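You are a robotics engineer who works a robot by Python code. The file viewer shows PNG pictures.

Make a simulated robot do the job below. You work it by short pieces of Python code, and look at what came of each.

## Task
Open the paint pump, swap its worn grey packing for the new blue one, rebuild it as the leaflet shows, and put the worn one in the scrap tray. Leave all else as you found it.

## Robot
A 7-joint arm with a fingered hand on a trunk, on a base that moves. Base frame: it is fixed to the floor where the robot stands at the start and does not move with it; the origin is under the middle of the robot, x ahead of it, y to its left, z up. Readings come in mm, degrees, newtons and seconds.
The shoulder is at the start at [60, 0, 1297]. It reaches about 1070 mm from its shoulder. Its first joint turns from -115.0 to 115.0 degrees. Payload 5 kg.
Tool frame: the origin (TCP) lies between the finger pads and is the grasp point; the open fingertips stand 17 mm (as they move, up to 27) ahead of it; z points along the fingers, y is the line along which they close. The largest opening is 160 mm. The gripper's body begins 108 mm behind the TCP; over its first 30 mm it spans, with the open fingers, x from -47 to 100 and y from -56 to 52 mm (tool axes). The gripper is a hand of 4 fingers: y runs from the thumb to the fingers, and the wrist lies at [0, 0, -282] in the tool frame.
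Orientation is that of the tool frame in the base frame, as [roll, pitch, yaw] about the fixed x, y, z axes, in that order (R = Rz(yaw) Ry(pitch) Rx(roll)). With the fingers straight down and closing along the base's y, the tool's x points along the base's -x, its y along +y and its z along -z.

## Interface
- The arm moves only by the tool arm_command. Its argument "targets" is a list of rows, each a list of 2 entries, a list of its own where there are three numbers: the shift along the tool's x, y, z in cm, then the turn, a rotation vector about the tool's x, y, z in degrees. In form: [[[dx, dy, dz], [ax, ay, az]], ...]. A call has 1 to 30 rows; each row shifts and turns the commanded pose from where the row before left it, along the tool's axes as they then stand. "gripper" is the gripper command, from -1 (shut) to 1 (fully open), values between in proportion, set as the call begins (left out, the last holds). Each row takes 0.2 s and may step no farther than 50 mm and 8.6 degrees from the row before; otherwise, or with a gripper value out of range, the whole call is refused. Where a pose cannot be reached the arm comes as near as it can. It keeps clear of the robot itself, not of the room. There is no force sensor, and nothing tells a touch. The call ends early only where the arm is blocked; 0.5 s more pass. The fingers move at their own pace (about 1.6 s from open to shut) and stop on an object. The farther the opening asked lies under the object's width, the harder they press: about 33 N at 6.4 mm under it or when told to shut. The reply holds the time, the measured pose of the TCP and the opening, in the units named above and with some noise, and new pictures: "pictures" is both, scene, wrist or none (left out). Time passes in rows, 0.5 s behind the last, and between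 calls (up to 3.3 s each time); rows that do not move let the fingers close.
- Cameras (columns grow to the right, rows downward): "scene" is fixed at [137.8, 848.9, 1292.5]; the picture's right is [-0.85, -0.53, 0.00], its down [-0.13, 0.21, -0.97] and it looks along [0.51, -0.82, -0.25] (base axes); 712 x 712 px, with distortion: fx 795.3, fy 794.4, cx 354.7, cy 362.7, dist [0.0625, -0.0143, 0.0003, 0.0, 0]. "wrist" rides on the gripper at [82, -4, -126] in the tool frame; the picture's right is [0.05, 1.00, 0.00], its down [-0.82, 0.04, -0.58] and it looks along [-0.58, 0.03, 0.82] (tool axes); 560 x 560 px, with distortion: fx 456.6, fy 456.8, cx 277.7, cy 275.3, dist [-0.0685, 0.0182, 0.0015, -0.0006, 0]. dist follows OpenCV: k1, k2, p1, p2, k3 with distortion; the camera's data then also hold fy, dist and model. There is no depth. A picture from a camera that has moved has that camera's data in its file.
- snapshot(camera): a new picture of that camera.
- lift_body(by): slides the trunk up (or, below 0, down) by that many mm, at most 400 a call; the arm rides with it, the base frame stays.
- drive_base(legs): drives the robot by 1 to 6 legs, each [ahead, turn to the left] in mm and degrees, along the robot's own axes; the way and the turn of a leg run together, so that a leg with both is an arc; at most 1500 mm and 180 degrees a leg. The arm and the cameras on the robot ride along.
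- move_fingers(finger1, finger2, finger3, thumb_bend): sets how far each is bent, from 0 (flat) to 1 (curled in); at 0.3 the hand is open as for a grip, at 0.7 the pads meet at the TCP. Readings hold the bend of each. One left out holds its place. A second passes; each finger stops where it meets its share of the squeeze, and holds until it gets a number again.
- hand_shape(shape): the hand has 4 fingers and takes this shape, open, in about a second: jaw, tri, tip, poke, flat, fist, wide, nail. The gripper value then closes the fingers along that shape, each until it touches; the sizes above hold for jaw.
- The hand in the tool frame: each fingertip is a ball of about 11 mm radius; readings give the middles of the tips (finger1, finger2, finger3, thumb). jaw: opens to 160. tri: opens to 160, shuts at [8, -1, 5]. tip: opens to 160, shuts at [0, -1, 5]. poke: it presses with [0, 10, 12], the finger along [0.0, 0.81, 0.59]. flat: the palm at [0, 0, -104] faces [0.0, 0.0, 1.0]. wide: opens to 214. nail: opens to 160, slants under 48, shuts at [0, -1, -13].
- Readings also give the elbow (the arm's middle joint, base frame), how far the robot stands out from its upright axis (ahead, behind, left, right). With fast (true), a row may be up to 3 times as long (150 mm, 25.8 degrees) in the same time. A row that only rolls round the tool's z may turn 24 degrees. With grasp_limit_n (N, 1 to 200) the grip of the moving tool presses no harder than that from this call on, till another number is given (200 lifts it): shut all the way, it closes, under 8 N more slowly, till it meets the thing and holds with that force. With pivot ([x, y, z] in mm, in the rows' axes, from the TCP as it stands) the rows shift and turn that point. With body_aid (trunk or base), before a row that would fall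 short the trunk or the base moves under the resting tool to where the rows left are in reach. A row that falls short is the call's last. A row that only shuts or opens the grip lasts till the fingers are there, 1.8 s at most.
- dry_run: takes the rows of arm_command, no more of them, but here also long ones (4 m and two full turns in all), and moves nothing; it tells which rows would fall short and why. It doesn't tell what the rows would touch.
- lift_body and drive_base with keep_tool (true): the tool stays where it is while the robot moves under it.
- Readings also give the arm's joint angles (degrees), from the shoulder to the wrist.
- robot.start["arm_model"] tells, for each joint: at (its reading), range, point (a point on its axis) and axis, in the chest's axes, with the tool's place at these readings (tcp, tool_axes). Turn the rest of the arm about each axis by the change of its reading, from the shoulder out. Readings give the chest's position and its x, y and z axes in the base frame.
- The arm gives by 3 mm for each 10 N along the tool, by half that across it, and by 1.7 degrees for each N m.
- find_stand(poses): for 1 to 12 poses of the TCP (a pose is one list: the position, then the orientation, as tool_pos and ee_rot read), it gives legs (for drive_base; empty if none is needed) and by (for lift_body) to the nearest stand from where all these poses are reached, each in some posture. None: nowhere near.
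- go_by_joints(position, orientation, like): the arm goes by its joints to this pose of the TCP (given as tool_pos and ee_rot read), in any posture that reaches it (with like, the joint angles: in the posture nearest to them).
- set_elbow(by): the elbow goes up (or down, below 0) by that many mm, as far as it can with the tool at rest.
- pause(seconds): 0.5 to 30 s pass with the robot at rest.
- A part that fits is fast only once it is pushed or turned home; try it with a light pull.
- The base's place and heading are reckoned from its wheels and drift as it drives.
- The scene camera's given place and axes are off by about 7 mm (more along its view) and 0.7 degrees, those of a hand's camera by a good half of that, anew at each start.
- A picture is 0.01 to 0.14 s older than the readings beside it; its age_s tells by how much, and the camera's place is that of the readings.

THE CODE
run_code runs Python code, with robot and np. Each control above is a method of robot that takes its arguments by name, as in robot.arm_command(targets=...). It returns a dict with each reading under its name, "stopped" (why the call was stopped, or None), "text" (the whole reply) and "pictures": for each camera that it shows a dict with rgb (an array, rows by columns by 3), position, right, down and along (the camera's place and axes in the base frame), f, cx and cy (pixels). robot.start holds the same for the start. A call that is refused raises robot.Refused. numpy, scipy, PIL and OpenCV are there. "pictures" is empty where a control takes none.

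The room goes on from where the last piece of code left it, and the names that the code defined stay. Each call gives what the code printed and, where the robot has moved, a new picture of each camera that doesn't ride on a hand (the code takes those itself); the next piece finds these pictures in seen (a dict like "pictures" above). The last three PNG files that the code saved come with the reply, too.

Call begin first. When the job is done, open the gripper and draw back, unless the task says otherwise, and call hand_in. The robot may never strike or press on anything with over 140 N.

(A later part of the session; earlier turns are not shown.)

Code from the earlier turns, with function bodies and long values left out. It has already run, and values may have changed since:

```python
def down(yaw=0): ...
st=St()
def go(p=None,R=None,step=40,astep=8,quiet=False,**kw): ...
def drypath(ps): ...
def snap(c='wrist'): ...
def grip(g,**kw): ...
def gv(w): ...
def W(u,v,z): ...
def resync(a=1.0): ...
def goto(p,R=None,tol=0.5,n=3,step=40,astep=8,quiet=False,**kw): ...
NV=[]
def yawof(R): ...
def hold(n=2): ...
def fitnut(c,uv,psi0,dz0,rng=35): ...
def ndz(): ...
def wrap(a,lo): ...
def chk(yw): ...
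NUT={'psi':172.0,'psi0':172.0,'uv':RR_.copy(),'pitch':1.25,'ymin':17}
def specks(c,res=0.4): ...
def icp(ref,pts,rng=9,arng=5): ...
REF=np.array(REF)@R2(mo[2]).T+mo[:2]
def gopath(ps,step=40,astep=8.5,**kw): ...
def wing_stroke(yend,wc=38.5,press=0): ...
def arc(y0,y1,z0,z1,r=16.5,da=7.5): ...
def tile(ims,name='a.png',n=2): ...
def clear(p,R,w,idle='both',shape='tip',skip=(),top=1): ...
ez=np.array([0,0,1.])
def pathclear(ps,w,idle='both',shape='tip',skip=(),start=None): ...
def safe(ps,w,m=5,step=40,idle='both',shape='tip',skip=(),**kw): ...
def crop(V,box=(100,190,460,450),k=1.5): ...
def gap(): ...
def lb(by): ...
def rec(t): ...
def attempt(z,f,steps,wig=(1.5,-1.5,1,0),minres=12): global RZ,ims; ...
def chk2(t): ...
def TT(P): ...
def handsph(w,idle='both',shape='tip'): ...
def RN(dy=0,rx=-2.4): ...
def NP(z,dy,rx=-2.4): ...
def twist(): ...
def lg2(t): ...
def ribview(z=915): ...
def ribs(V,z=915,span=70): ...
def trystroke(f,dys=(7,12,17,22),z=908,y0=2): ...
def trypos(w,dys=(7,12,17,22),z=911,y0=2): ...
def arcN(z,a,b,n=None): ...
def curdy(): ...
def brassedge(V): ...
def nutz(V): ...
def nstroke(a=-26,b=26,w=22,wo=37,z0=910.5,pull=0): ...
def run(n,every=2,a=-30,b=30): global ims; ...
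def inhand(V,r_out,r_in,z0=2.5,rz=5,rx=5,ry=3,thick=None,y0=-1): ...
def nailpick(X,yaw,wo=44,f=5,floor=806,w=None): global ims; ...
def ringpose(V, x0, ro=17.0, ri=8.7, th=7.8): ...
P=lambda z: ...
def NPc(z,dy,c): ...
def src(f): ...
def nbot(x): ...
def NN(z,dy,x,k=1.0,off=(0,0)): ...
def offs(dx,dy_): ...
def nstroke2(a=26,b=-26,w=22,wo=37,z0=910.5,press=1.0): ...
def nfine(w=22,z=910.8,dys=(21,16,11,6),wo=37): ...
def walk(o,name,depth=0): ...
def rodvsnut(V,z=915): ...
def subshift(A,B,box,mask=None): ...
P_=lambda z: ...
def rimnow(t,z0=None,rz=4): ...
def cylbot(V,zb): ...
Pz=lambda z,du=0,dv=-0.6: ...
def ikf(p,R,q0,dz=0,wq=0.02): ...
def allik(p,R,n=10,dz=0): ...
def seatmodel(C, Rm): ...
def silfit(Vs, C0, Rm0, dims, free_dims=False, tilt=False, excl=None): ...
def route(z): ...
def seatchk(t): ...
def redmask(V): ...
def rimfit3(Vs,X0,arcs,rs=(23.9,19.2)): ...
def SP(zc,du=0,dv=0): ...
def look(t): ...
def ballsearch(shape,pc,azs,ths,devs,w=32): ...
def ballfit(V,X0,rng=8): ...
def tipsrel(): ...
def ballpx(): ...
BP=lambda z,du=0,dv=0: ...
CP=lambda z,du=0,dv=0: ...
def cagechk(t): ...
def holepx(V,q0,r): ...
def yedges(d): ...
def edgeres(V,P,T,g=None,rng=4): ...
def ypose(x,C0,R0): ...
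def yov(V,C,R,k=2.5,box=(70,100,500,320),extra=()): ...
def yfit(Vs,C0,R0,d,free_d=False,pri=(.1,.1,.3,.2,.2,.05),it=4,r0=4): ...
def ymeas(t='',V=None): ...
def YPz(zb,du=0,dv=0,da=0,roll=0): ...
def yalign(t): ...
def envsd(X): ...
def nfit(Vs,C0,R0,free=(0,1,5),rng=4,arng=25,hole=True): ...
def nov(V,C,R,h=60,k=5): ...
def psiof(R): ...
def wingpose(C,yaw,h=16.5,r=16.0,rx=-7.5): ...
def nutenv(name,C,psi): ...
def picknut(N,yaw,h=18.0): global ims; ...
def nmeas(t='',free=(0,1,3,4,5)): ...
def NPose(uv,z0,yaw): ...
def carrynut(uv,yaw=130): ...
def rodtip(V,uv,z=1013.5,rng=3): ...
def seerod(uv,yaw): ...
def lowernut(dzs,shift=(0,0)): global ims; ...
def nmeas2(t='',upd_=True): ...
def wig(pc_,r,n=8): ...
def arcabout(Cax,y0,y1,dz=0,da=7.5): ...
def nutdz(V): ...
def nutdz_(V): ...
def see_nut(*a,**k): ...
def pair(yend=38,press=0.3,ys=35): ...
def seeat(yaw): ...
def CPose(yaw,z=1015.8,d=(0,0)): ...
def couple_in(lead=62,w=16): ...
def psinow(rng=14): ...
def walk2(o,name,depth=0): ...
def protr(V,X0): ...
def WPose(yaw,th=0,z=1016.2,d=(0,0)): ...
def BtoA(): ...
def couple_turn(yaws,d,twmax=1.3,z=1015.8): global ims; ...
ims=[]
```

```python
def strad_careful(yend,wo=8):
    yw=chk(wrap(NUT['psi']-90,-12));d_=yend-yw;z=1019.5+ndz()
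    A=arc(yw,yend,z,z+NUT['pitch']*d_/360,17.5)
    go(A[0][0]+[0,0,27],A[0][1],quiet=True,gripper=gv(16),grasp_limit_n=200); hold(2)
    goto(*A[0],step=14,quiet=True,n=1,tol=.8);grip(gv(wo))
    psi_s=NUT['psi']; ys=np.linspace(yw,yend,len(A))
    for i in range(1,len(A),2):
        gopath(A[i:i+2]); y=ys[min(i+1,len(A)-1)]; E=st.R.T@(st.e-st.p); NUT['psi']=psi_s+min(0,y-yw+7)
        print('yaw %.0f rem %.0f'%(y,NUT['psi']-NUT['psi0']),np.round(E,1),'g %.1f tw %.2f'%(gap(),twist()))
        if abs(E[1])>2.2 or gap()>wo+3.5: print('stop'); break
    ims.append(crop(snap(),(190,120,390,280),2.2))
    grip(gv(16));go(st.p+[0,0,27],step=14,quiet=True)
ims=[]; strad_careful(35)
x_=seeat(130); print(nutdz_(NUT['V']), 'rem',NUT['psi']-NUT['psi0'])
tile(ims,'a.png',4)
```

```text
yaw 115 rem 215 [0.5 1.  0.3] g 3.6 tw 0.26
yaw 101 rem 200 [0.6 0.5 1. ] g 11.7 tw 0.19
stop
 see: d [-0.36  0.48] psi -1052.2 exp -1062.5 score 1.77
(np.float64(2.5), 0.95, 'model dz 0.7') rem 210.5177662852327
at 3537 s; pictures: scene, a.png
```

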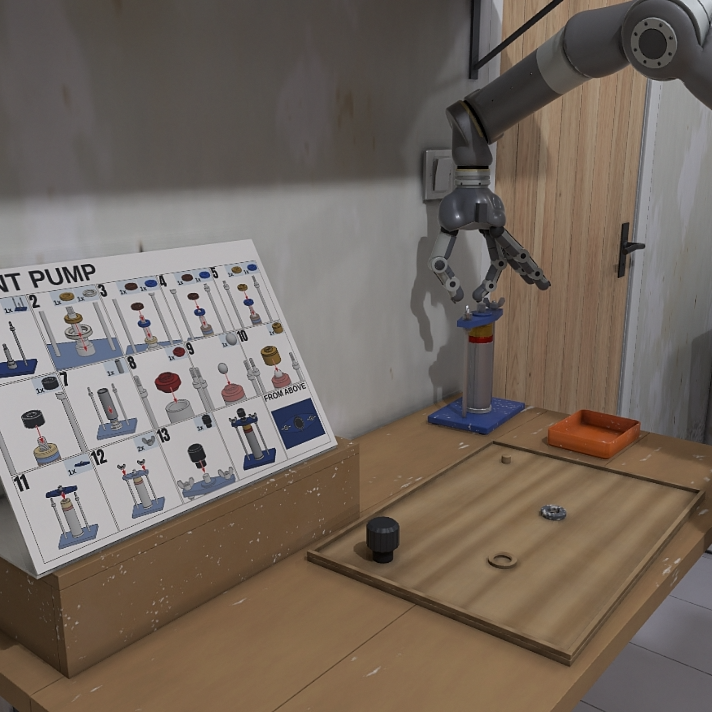

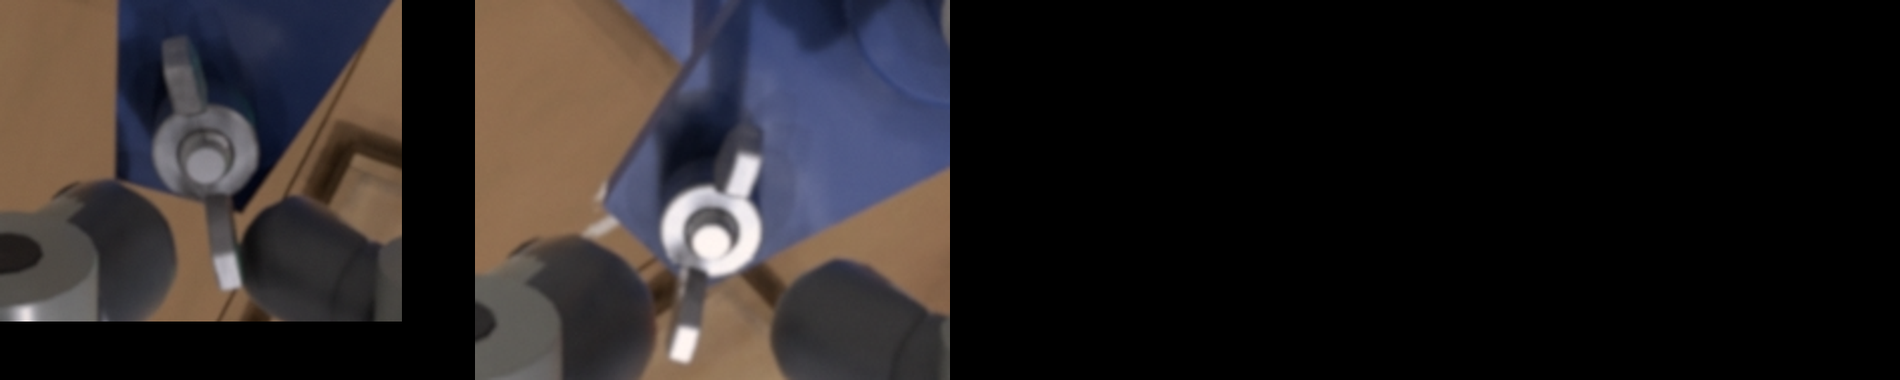

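```python
def strad_careful(yend,wo=8):
    yw=chk(wrap(NUT['psi']-90,-12));d_=yend-yw;z=1019.5+ndz()
    A=arc(yw,yend,z,z+NUT['pitch']*d_/360,17.5)
    go(A[0][0]+[0,0,27],A[0][1],quiet=True,gripper=gv(16),grasp_limit_n=200); hold(2)
    goto(*A[0],step=14,quiet=True,n=1,tol=.8);grip(gv(wo)); hold(6); print('g0',gap(),st.last['fingertips'])
    psi_s=NUT['psi']; ys=np.linspace(yw,yend,len(A))
    for i in range(1,len(A),2):
        gopath(A[i:i+2]); y=ys[min(i+1,len(A)-1)]; E=st.R.T@(st.e-st.p); NUT['psi']=psi_s+min(0,y-yw+7)
        V=snap(); x_,s=fitnut(V,NUT['uv'],NUT['psi'],ndz(),16)
        print('yaw %.0f rem %.0f seen %.0f s %.2f d %s'%(y,NUT['psi']-NUT['psi0'],x_[2]-NUT['psi0'],s,np.round(x_[:2],1)),np.round(E,1),'g %.1f tw %.2f'%(gap(),twist()),np.array(st.last['fingertips'])[[1,3],1])
        ims.append(crop(V,(190,120,390,280),2.2))
        if abs(E[1])>2.2 or x_[2]-NUT['psi']>12: print('stop'); NUT['psi']=x_[2]; break
    grip(gv(16));go(st.p+[0,0,27],step=14,quiet=True)
ims=[]; strad_careful(35)
x_=seeat(130); print(nutdz_(NUT['V']), 'rem',NUT['psi']-NUT['psi0'])
tile(ims,'a.png',4)
```

```text
g0 9.2 [[30.2, 125.1, -14.8], [0.3, 14.8, 5.9], [-30.1, 122.1, -12.8], [-1.0, -16.4, 4.2]]
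yaw 104 rem 204 seen 210 s 1.74 d [ 0. -1.] [ 0.9  0.1 -0.3] g 10.5 tw 0.32 [ 16.1 -16.4]
yaw 90 rem 190 seen 199 s 1.53 d [-0.2 -0. ] [ 0.2  0.5 -0.7] g 10.1 tw 0.39 [ 15.7 -16.4]
yaw 76 rem 176 seen 179 s 1.61 d [-0.1 -0.1] [ 0.1 -0.1 -1.3] g 9.0 tw 0.30 [ 14.6 -16.4]
yaw 63 rem 162 seen 166 s 1.63 d [-0.2  0.3] [ 0.   0.1 -1.2] g 9.9 tw 0.52 [ 14.9 -17. ]
yaw 49 rem 149 seen 153 s 1.59 d [-0.   0.4] [-0.   0.1 -0.6] g 9.9 tw 0.42 [ 14.9 -17. ]
yaw 35 rem 135 seen 139 s 1.62 d [-0.1  1. ] [-0.6  0.4 -1.6] g 9.9 tw 0.79 [ 14.9 -17. ]
 see: d [0.2  0.14] psi -1126.2 exp -1128.0 score 1.63
(np.float64(3.9), 0.86, 'model dz 0.5') rem 136.46697928983053
at 3552 s; pictures: scene, a.png
```

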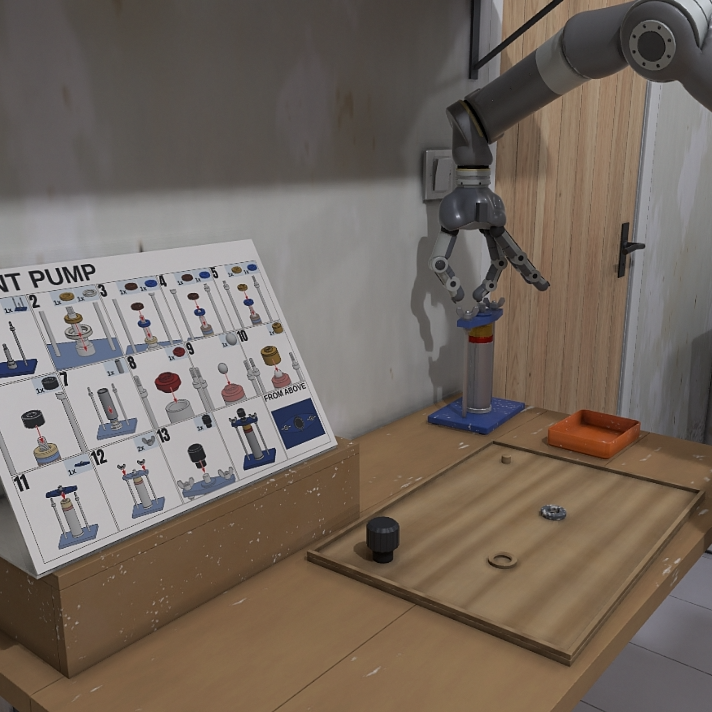

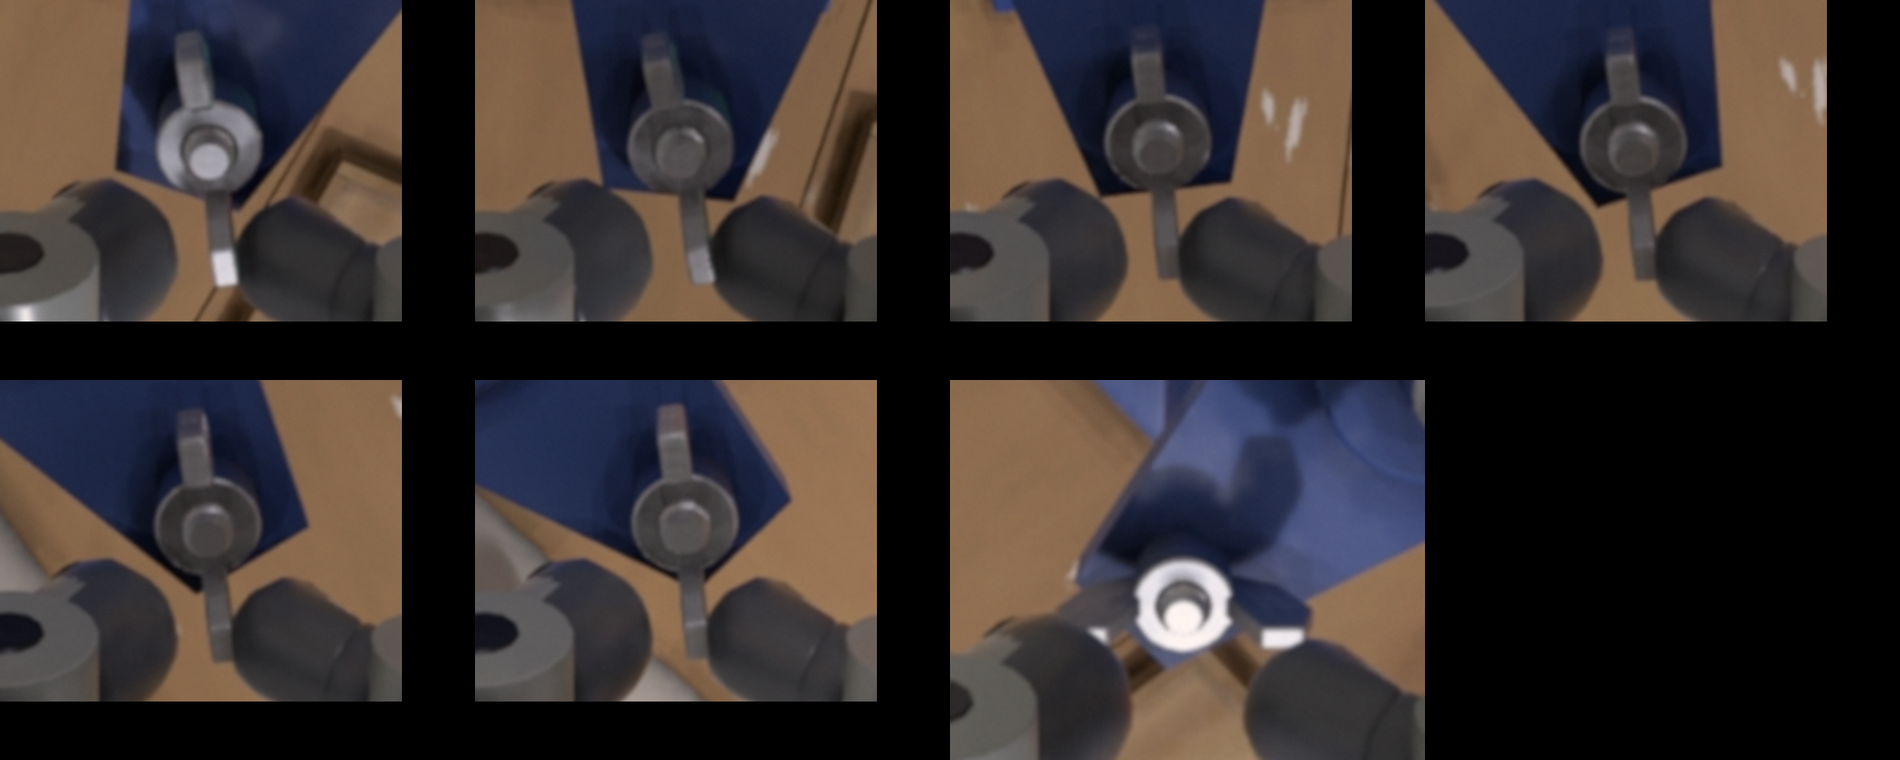

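```python
ims=[]
wing_stroke(68,10,0); ims.append(crop(NUT['G'],(190,120,390,280),2.2))
yw,d=couple_in(); print(yw,d,'rem',NUT['psi']-NUT['psi0'])
print([ (y,clear(*CPose(y,d=d),16,'ext',skip=[('rodR',''),('rodL','')],top=2)) for y in (130,100,70,50,35)])
tile(ims,'a.png',3)
```

```text
see: d [-0.09  0.03] psi -1126.6 exp -1126.2 score 1.82
 wing 133 -> 68 w 36.0 [0.27, 0.61, 0.27, 0.61] err [-0.3   0.37 -0.11] turned 71
 see: d [-0.58  0.05] psi -1191.7 exp -1192.0 score 1.79
[(0.7, 'yoke', 'th_nail'), (15.9, 'core', 'f2_nail')]
in       t3567.9 w15.9 g16.7 c-0.5 e-p [-0.3 -0.8  0.7] twist 0.37
130.26010104446232 [-0.35  0.03] rem 70.96010104446236
[(130, [(0.6, 'yoke', 'th_nail'), (15.9, 'core', 'f2_nail')]), (100, [(2.0, 'yoke', 'th_nail'), (25.3, 'core', 'f2_tip')]), (70, [(1.5, 'yoke', 'th_nail'), (21.2, 'core', 'th_tip')]), (50, [(0.5, 'yoke', 'th_nail'), (15.4, 'core', 'th_tip')]), (35, [(0.5, 'yoke', 'th_nail'), (11.0, 'core', 'th_nail')])]
at 3568 s; pictures: scene, a.png
```

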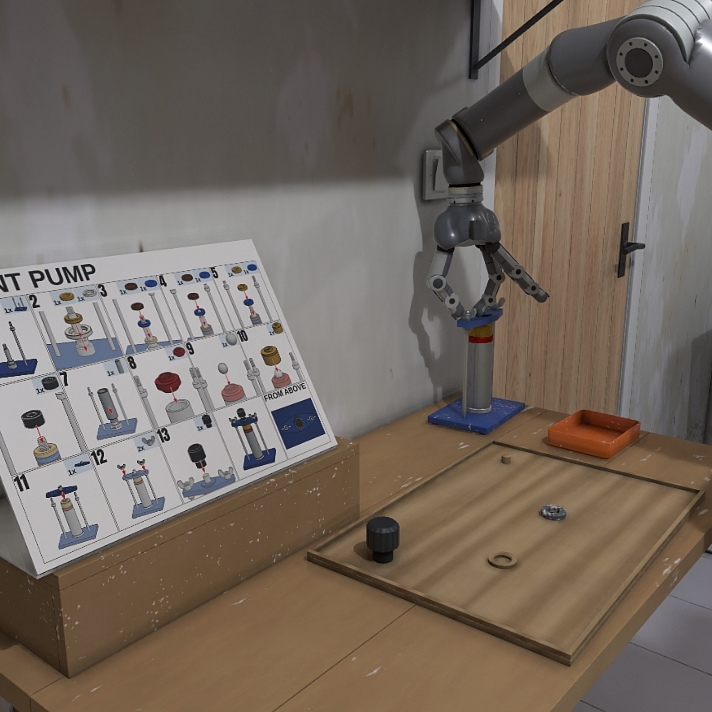

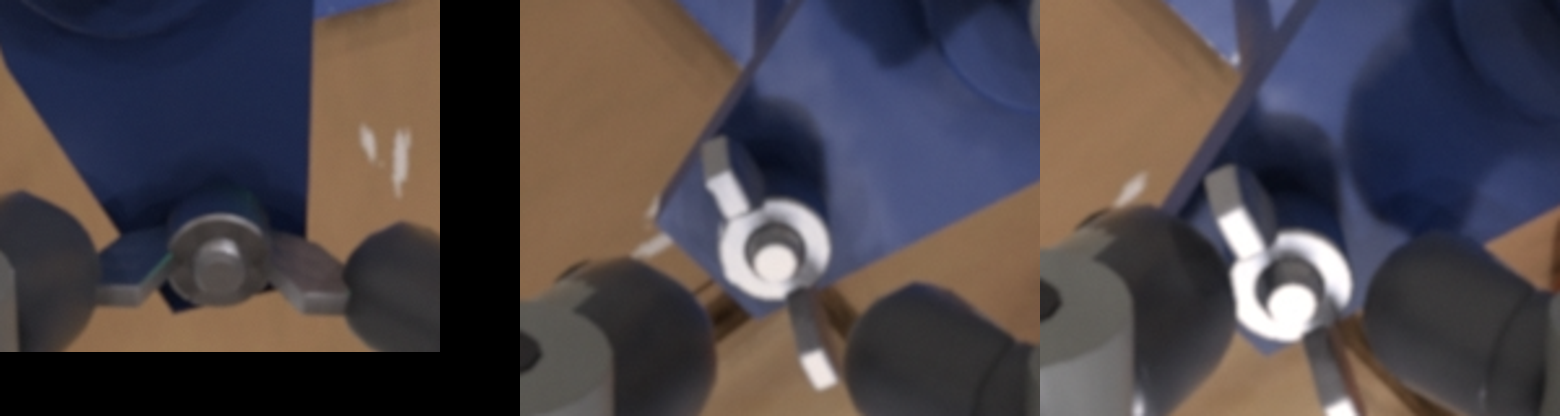

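```python
ims=[]
couple_turn((108,94,80,68,58,50,43,37,32),d,twmax=1.6)
tile(ims,'a.png',5); print(st.last['joint angles'])
```

```text
yaw 108 rem 72.0 lead 38.7 s 1.63 d [-0.8  0.4] g 17.7 tw 0.53 E [-0.5 -0.3 -0.2] tipx [-0.2 -0.1]
yaw 94 rem 57.6 lead 39.1 s 1.50 d [-0.7  0.7] g 17.7 tw 0.43 E [-1.2  0.3 -0.3] tipx [-0.2 -0.1]
yaw 80 rem 43.8 lead 38.9 s 1.30 d [-0.8  0.2] g 17.9 tw 0.56 E [-0.6  0.3 -0.1] tipx [-0.2 -0.1]
yaw 68 rem 33.8 lead 36.9 s 1.30 d [-1.2 -0. ] g 16.9 tw 0.70 E [-0.7  0.1  0.2] tipx [ 0.2 -0.1]
yaw 58 rem 23.0 lead 37.7 s 1.25 d [-1.1  0.6] g 16.9 tw 0.42 E [-0.9  0.7  0.6] tipx [ 0.2 -0.1]
yaw 50 rem 15.6 lead 37.1 s 1.21 d [-0.3  1.3] g 18.6 tw 0.59 E [-1.5  0.6  0.4] tipx [ 0.6 -0.1]
yaw 43 rem 12.2 lead 33.5 s 1.15 d [-0.3  1.3] g 18.6 tw 0.73 E [-1.4  0.6  0.6] tipx [ 0.6 -0.1]
yaw 37 rem 7.1 lead 32.6 s 1.07 d [0.1 1.1] g 17.7 tw 0.73 E [-0.9  0.2  1.1] tipx [ 0.1 -0.1]
yaw 32 rem -0.4 lead 35.1 s 1.16 d [-0.9  1.1] g 17.7 tw 0.75 E [-1.3  1.   1.1] tipx [ 0.1 -0.1]
[-23.4, 59.1, -63.1, 72.0, 22.7, 98.2, 163.7]
at 3575 s; pictures: scene, a.png
```

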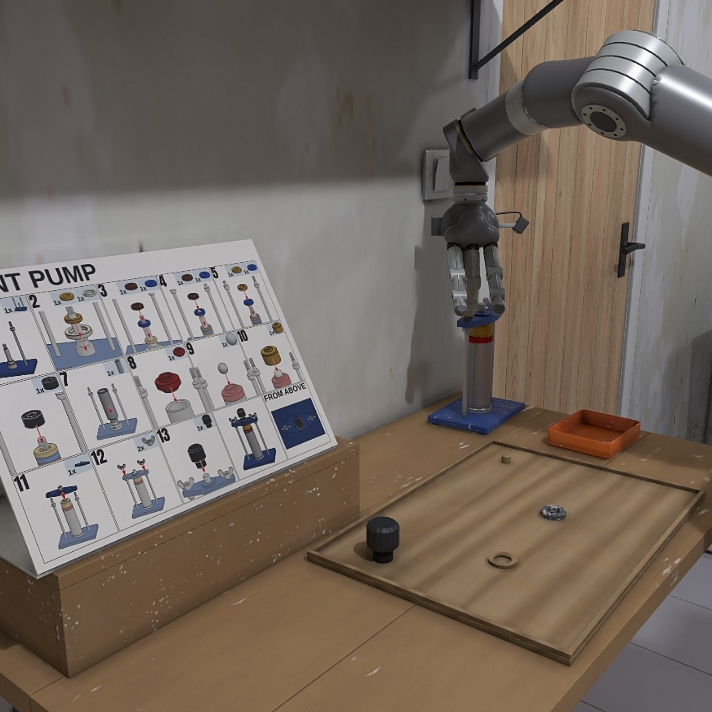

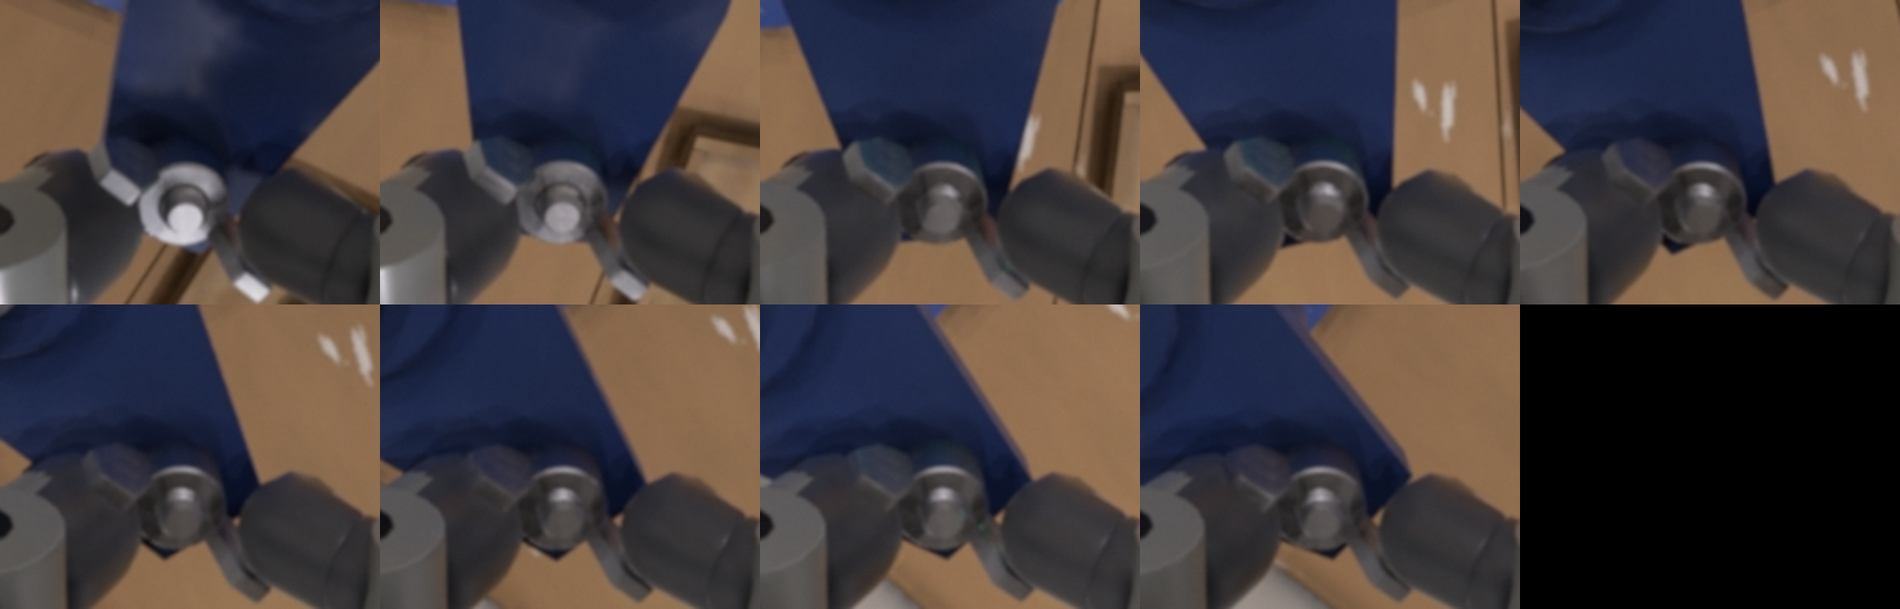

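```python
ims=[]
gopath([CPose(a,1015.8,d) for a in (38,45,52,58)]); hold(1)
go(*CPose(58,1030,d),step=8,quiet=True); go(*CPose(58,1045,d),step=12,quiet=True)
x_=seeat(110); print(nutdz_(NUT['V']), 'rem',NUT['psi']-NUT['psi0'])
for y in (45,40,33,20,10,0,-10,-20,-27):
    print(y,clear(*CPose(y,d=d),16,'ext',skip=[('rodR',''),('rodL',''),('yoke','nail')],top=3),clear(*CPose(y,d=d),16,'both',skip=[('rodR',''),('rodL',''),('yoke','nail')],top=1))
ps=[(st.p+ez*25,st.R.copy())]+BtoA()+[(W(-60,55,1070),down(20)),CPose(42,1050,d)]
print(pathclear(ps,16)); print(drypath(ps+[CPose(42,1015.8,d),CPose(5,1015.8,d),CPose(-27,1015.8,d)]))
tile(ims,'a.png',2)
```

```text
see: d [-0.38  0.95] psi -1263.2 exp -1263.1 score 1.65
(np.float64(4.3), 0.92, 'model dz -0.0') rem -0.5220834023205043
45 [(4.3, 'yoke', 'th_tip'), (14.0, 'core', 'th_nail'), (20.4, 'spigot', 'th_hub')] (4.3, 'yoke', 'th_tip')
40 [(4.3, 'yoke', 'th_tip'), (12.4, 'core', 'th_nail'), (17.5, 'spigot', 'th_hub')] (4.3, 'yoke', 'th_tip')
33 [(4.3, 'yoke', 'th_tip'), (10.4, 'core', 'th_nail'), (13.5, 'spigot', 'th_hub')] (4.3, 'yoke', 'th_tip')
20 [(4.3, 'yoke', 'th_tip'), (7.9, 'core', 'th_nail'), (8.3, 'spigot', 'th_hub')] (4.3, 'yoke', 'th_tip')
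10 [(4.3, 'yoke', 'th_tip'), (7.2, 'core', 'th_nail'), (7.6, 'spigot', 'th_hub')] (4.3, 'yoke', 'th_tip')
0 [(4.3, 'yoke', 'th_tip'), (7.5, 'core', 'th_nail'), (9.1, 'spigot', 'th')] (4.3, 'yoke', 'th_tip')
-10 [(4.3, 'yoke', 'th_tip'), (7.2, 'core', 'th_nail'), (8.0, 'spigot', 'th_hub')] (4.3, 'yoke', 'th_tip')
-20 [(4.3, 'yoke', 'th_tip'), (7.5, 'core', 'th_nail'), (7.7, 'spigot', 'th_hub')] (4.3, 'yoke', 'th_tip')
-27 [(4.3, 'yoke', 'th_tip'), (8.4, 'core', 'th_nail'), (9.3, 'spigot', 'th_hub')] (4.3, 'yoke', 'th_tip')
[(19.4, 'rodL', 'f2_nail'), (38.1, 'rodL', 'th_nail'), (101.5, 'yoke', 'th_nail'), (119.1, 'yoke', 'idle+30_tip'), (90.7, 'yoke', 'idle_nail'), (90.6, 'yoke', 'idle_nail'), (98.6, 'yoke', 'idle_nail'), (133.4, 'yoke', 'idle-30_tip'), (56.9, 'yoke', 'th_nail'), (25.0, 'rodL', 'th_nail')]
every row is in reach

True
at 3580 s; pictures: scene, a.png
```

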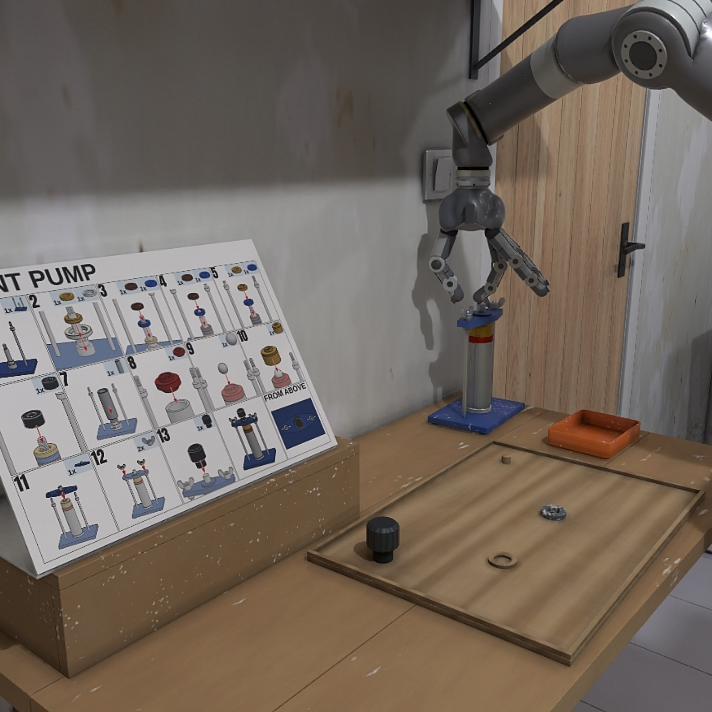

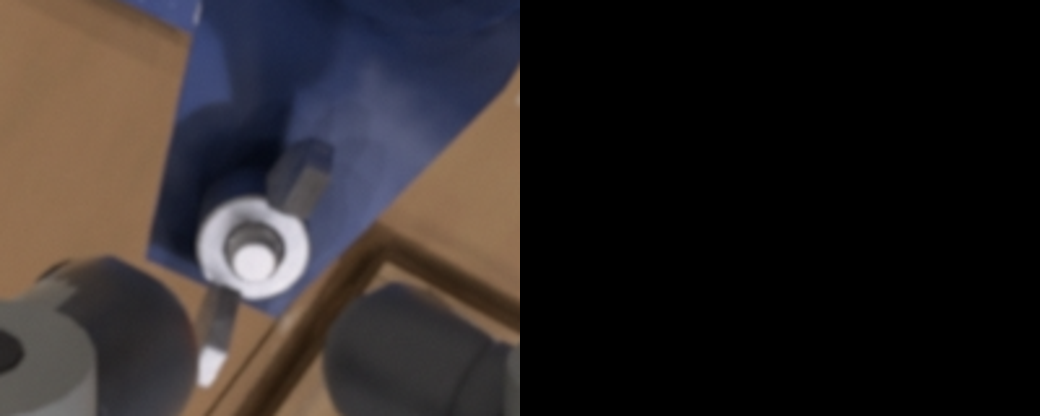

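```python
safe(ps,16,m=5,step=35,astep=8); resync(0.9)
goto(*CPose(42,1045,d),quiet=True); hold(2)
V,x_,s=psinow(12); print(x_, x_[2]-NUT['psi0'], s, st.last['joint angles']); print(icp(REF,specks(V),4,3))
tile([V['rgb'],crop(V,(190,110,390,270),2.6)],'a.png',2)
```

```text
[(19.4, 'rodL', 'f2_nail'), (38.1, 'rodL', 'th_nail'), (101.5, 'yoke', 'th_nail'), (119.1, 'yoke', 'idle+30_tip'), (90.7, 'yoke', 'idle_nail'), (90.6, 'yoke', 'idle_nail'), (98.6, 'yoke', 'idle_nail'), (133.4, 'yoke', 'idle-30_tip'), (56.9, 'yoke', 'th_nail'), (25.0, 'rodL', 'th_nail')]
every row is in reach

t 3589.5 est [ 685.33 -422.28 1054.67] err [-1.55  0.24 -0.18] [ 0.18 -0.03  0.71] w 15.1 q [11.5, 41.6, 4.2, 69.5, -25.5, 86.0, -172.4] elbz 1441.0 
[   -0.06     0.76 -1262.58] 0.12459510081680492 1.5448842167343424 [11.5, 41.8, 4.3, 69.9, -25.0, 85.0, -171.8]
(array([-1.48,  0.91, -0.15]), 4)
at 3592 s; pictures: scene, a.png
```

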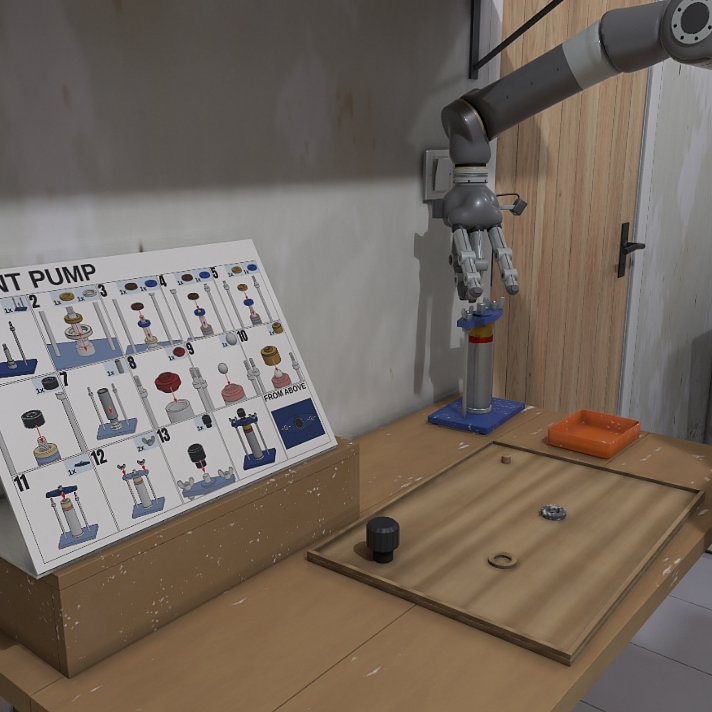

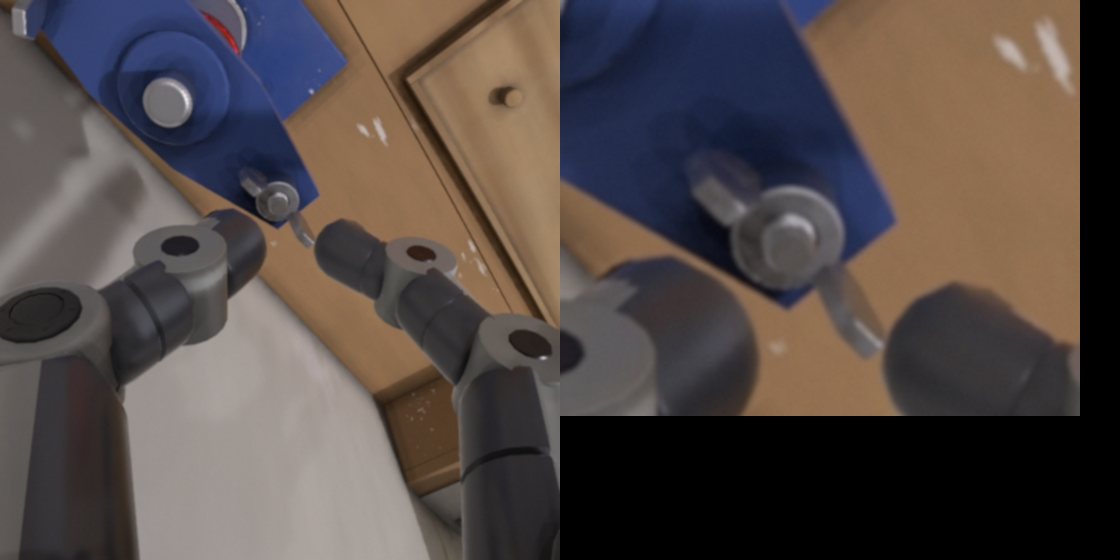

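```python
NUT['psi']=x_[2]; d=np.array([-0.1,0.6]); ims=[]
goto(*CPose(42,1030,d),step=10,quiet=True,n=2); goto(*CPose(42,1015.8,d),step=4,quiet=True,tol=0.5,n=1); lg2('in'); ims.append(crop(snap(),(190,130,390,290),2.3))
assert abs((st.e-st.p)[2])<1.8
couple_turn((34,27,20,13,6,0,-6,-12),d,twmax=1.5)
tile(ims,'a.png',3)
```

```text
in       t3594.1 w15.8 g16.4 c-0.3 e-p [-0.5  0.4  0.2] twist 0.56
yaw 34 rem 2.5 lead 34.2 s 1.10 d [0.4 1.7] g 17.7 tw 0.67 E [-0.7  0.2 -0. ] tipx [ 0.4 -0.1]
yaw 27 rem -4.5 lead 34.2 s 1.14 d [-1.   0.9] g 17.7 tw 0.91 E [-0.4  0.4  0.5] tipx [ 0.4 -0.1]
yaw 20 rem -9.9 lead 32.6 s 1.27 d [-0.5  0.2] g 18.3 tw 0.79 E [-0.2 -0.3 -0.1] tipx [ 0.4 -0.7]
yaw 13 rem -16.6 lead 32.3 s 1.24 d [-0.3  1.7] g 17.0 tw 1.03 E [-0.7  0.9  0.1] tipx [0.4 0. ]
yaw 6 rem -25.0 lead 33.7 s 1.24 d [0.7 1.1] g 15.4 tw 0.87 E [-0.8  0.4 -0.2] tipx [-0.9  0. ]
yaw 0 rem -29.7 lead 32.4 s 1.26 d [0.7 0.3] g 17.9 tw 0.98 E [-0.6 -0.5 -0.6] tipx [-0.2  0. ]
yaw -6 rem -37.0 lead 33.7 s 1.24 d [0.9 0.8] g 17.9 tw 1.09 E [-1.1 -0.3 -0.6] tipx [-0.2  0. ]
yaw -12 rem -43.7 lead 34.4 s 1.11 d [-0.2  0.8] g 17.4 tw 1.28 E [-0.7 -0.2  0.5] tipx [-0.2  0.1]
at 3600 s; pictures: scene, a.png
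```

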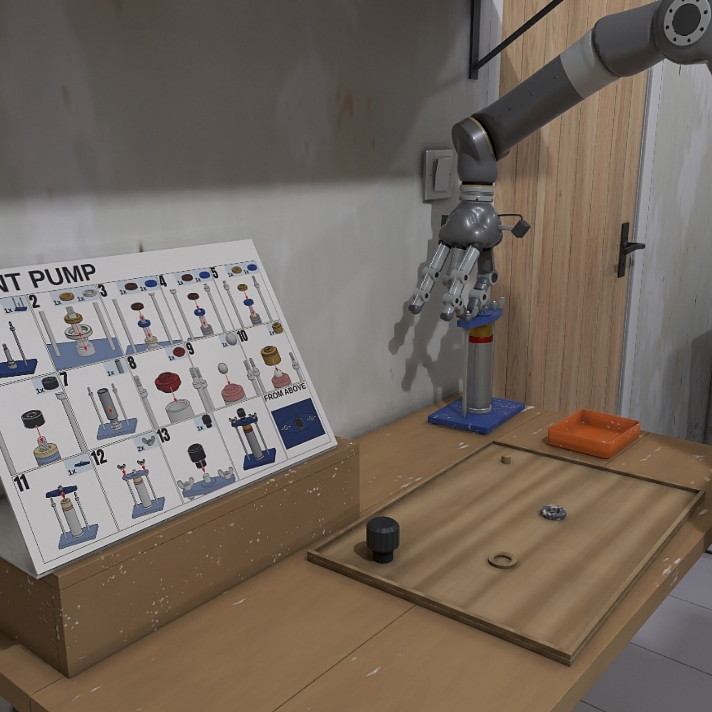

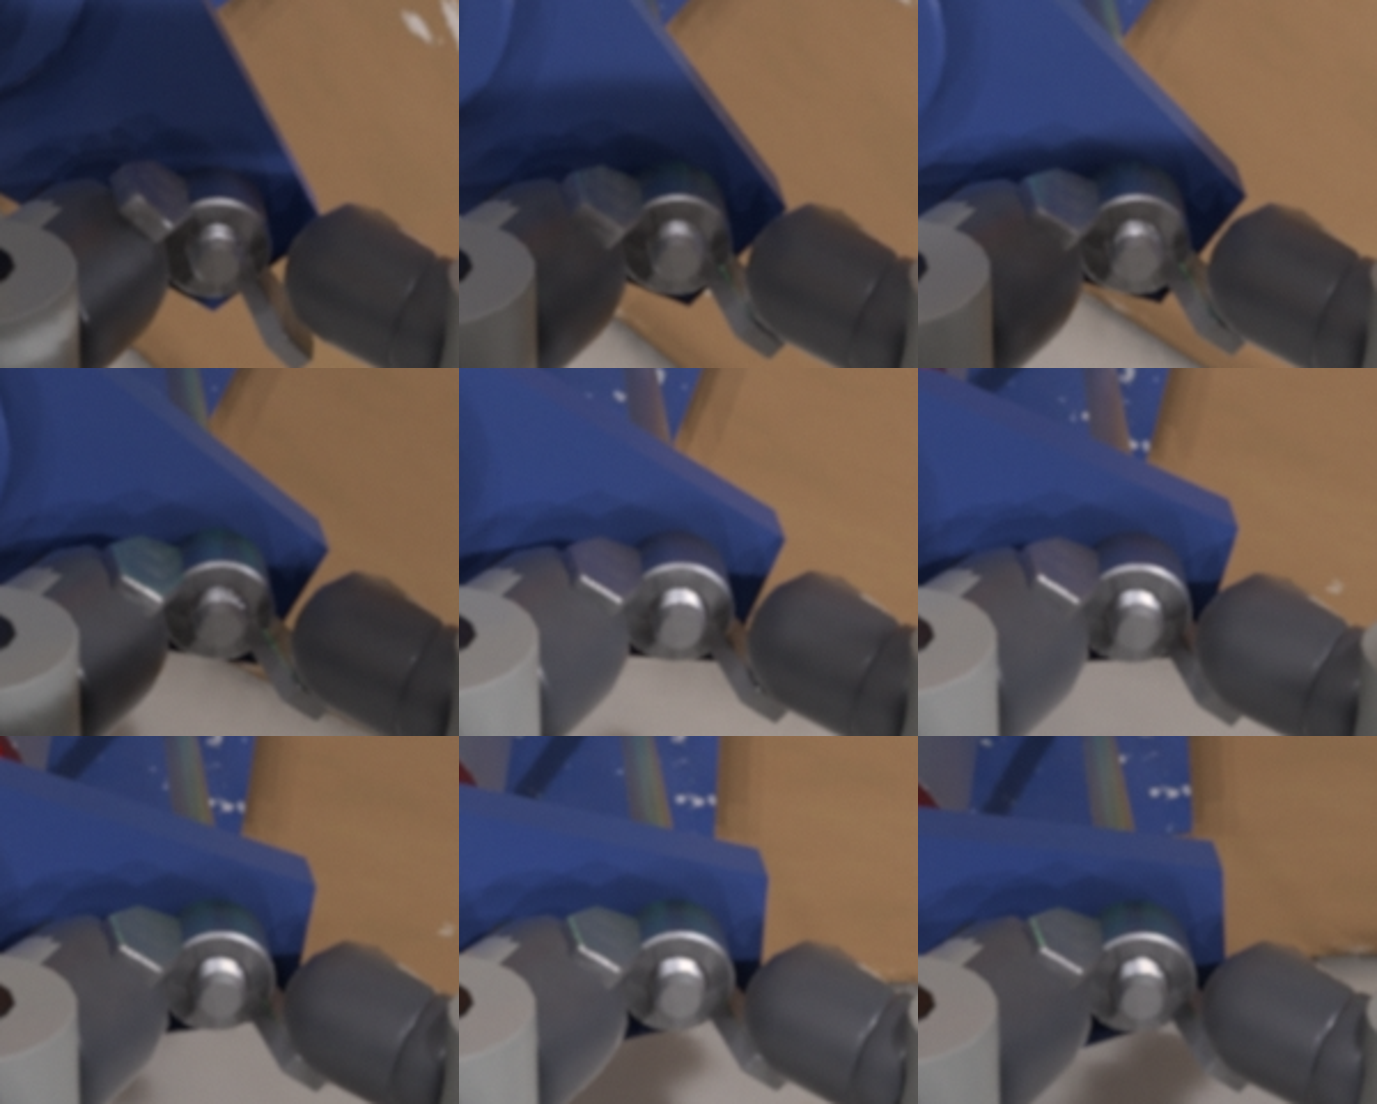

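```python
ims=[]
couple_turn((-17,-22,-27),d,twmax=1.7)
yc=(yawof(st.R)+180)%360-180
def meas(t):
    V,x_,s=psinow(16); print(t,'rem %.1f lead %.1f s %.2f g %.1f tw %.2f'%(x_[2]-NUT['psi0'],wrap(((yawof(st.R)+180)%360-180)-x_[2],-45),s,gap(),twist()),np.round(x_[:2],1)); NUT['psi']=x_[2]; ims.append(crop(V,(190,130,390,290),2.3))
hold(8); meas('held')
grip(gv(21)); hold(3); meas('w21')
for y in (yc+6,yc+12,yc+19,yc+27,yc+35):
    gopath([CPose(y,1015.8,d)]); meas('yaw %.0f'%y)
tile(ims,'a.png',4)
```

```text
yaw -17 rem -47.8 lead 33.5 s 1.20 d [-0.5  1.3] g 17.4 tw 1.28 E [-0.5 -0.1  1.1] tipx [-0.2  0.1]
yaw -22 rem -53.8 lead 34.5 s 1.13 d [0.4 0.9] g 17.4 tw 1.21 E [-1.1  0.1  0.4] tipx [-0.2  0.1]
yaw -27 rem -58.6 lead 34.3 s 1.22 d [0.2 0.6] g 17.4 tw 1.01 E [-0.8 -0.6  0.4] tipx [-0.2  0.1]
held rem -59.6 lead 35.3 s 1.16 g 17.4 tw 1.01 [0.5 0.5]
w21 rem -58.2 lead 33.9 s 1.40 g 19.1 tw 0.69 [0.6 0.6]
yaw -21 rem -57.6 lead 39.3 s 1.41 g 19.8 tw 0.60 [-0.1  2. ]
yaw -15 rem -57.5 lead 45.2 s 1.44 g 19.4 tw 0.47 [-0.5  0.7]
yaw -8 rem -57.2 lead 51.9 s 1.42 g 22.6 tw 0.70 [-0.2  0.6]
yaw 0 rem -57.5 lead 60.2 s 1.42 g 23.1 tw 0.86 [-0.1  1.2]
yaw 8 rem -56.7 lead 67.4 s 1.48 g 23.1 tw 0.46 [0.  0.5]
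at 3609 s; pictures: scene, a.png
```

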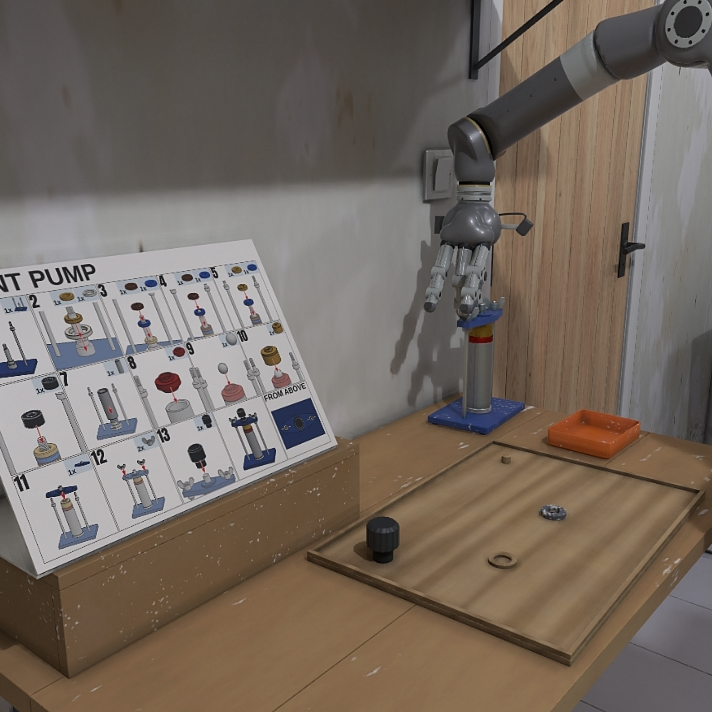

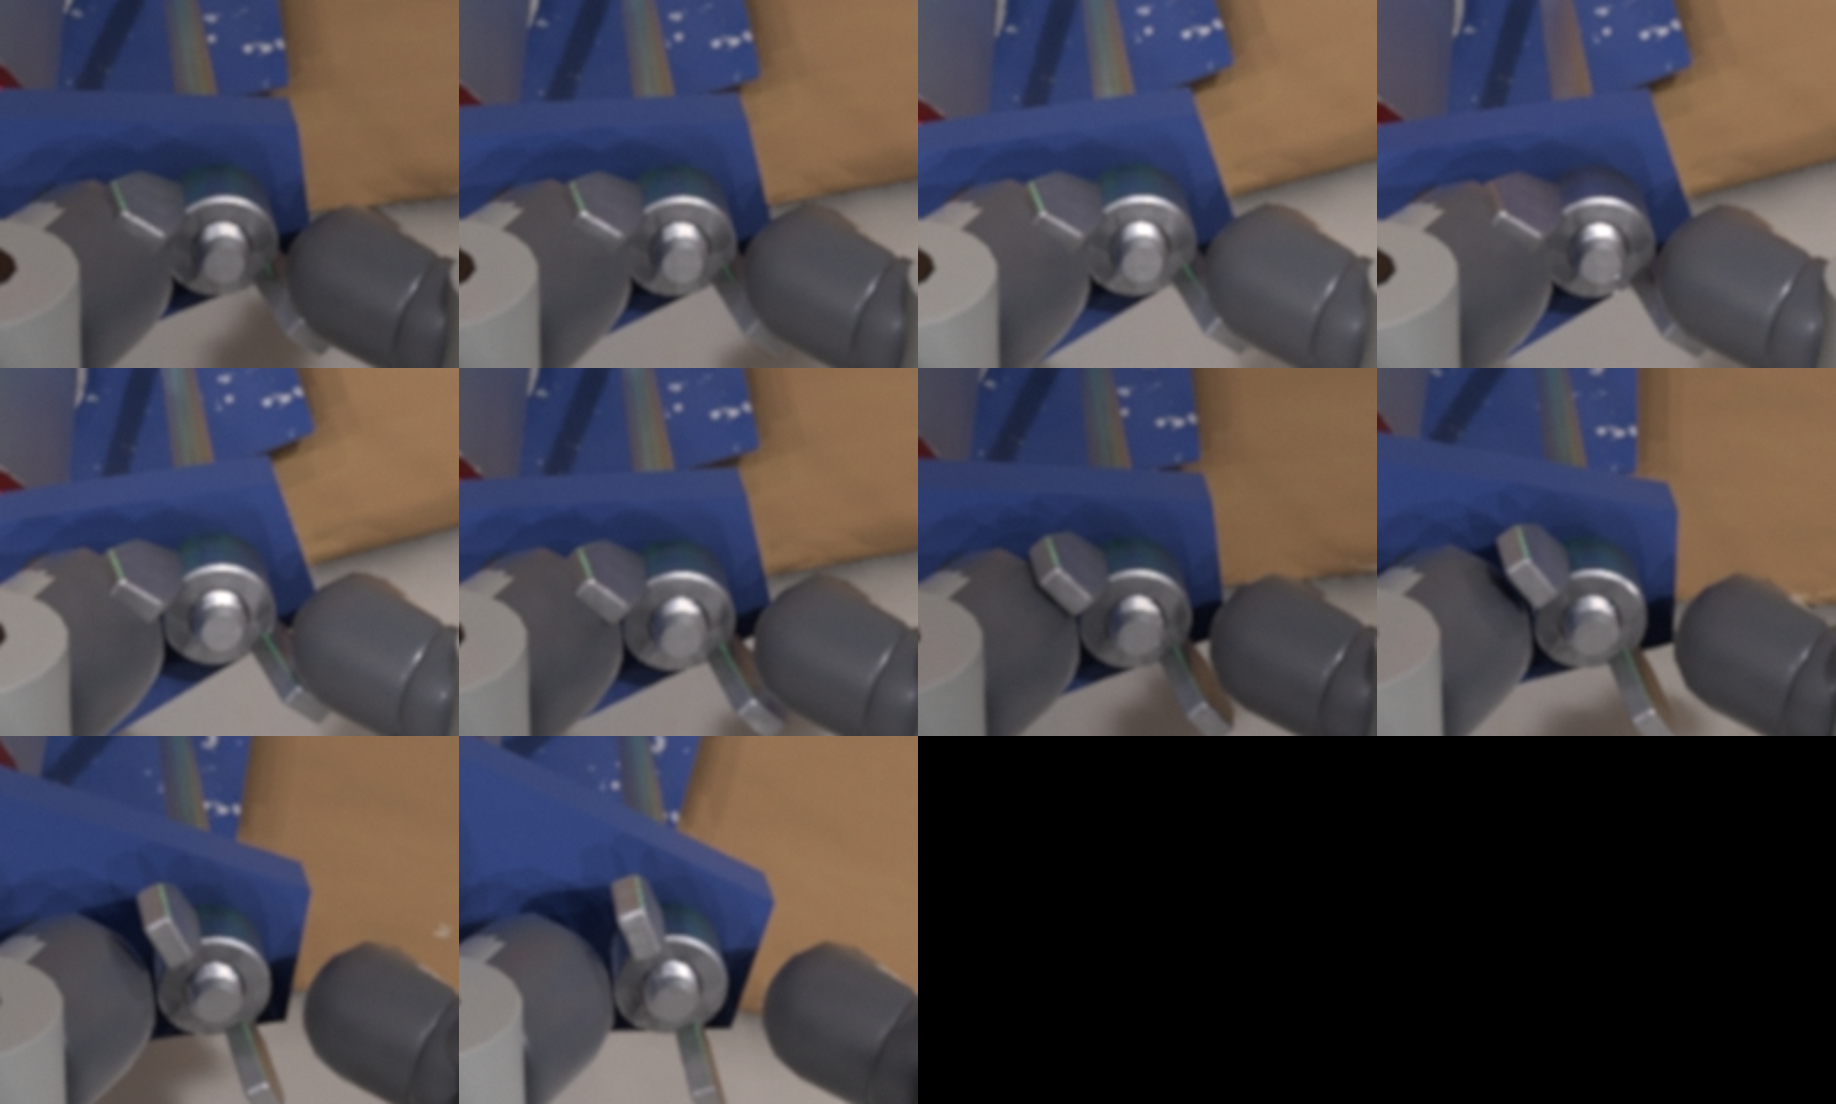

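```python
go(*CPose(8,1030,d),step=8,quiet=True); go(*CPose(8,1046,d),step=12,quiet=True)
print(type(NV), len(NV) if isinstance(NV,(list,tuple)) else list(NV.keys()))
L_=NV if isinstance(NV,(list,tuple)) else [NV]
for v in L_:
    print(np.round(v['position'],1), np.round(v['est'][0],1) if 'est' in v else None, yawof(v['est'][1]) if 'est' in v else None)
tile([v['rgb'] for v in L_],'a.png',2)
print(NUT['psi']-NUT['psi0'])
```

```text
<class 'list'> 3
[ 714.4 -501.5 1176.5] [ 696.4 -423.2 1049.9] 97.97148247755605
[ 654.5 -491.3 1176.2] [ 697.  -423.  1049.7] 53.18949058992859
[ 762.2 -468.4 1176.5] [ 697.  -422.4 1049.6] 140.1569393070141
-56.67843491518374
at 3610 s; pictures: scene, a.png
```

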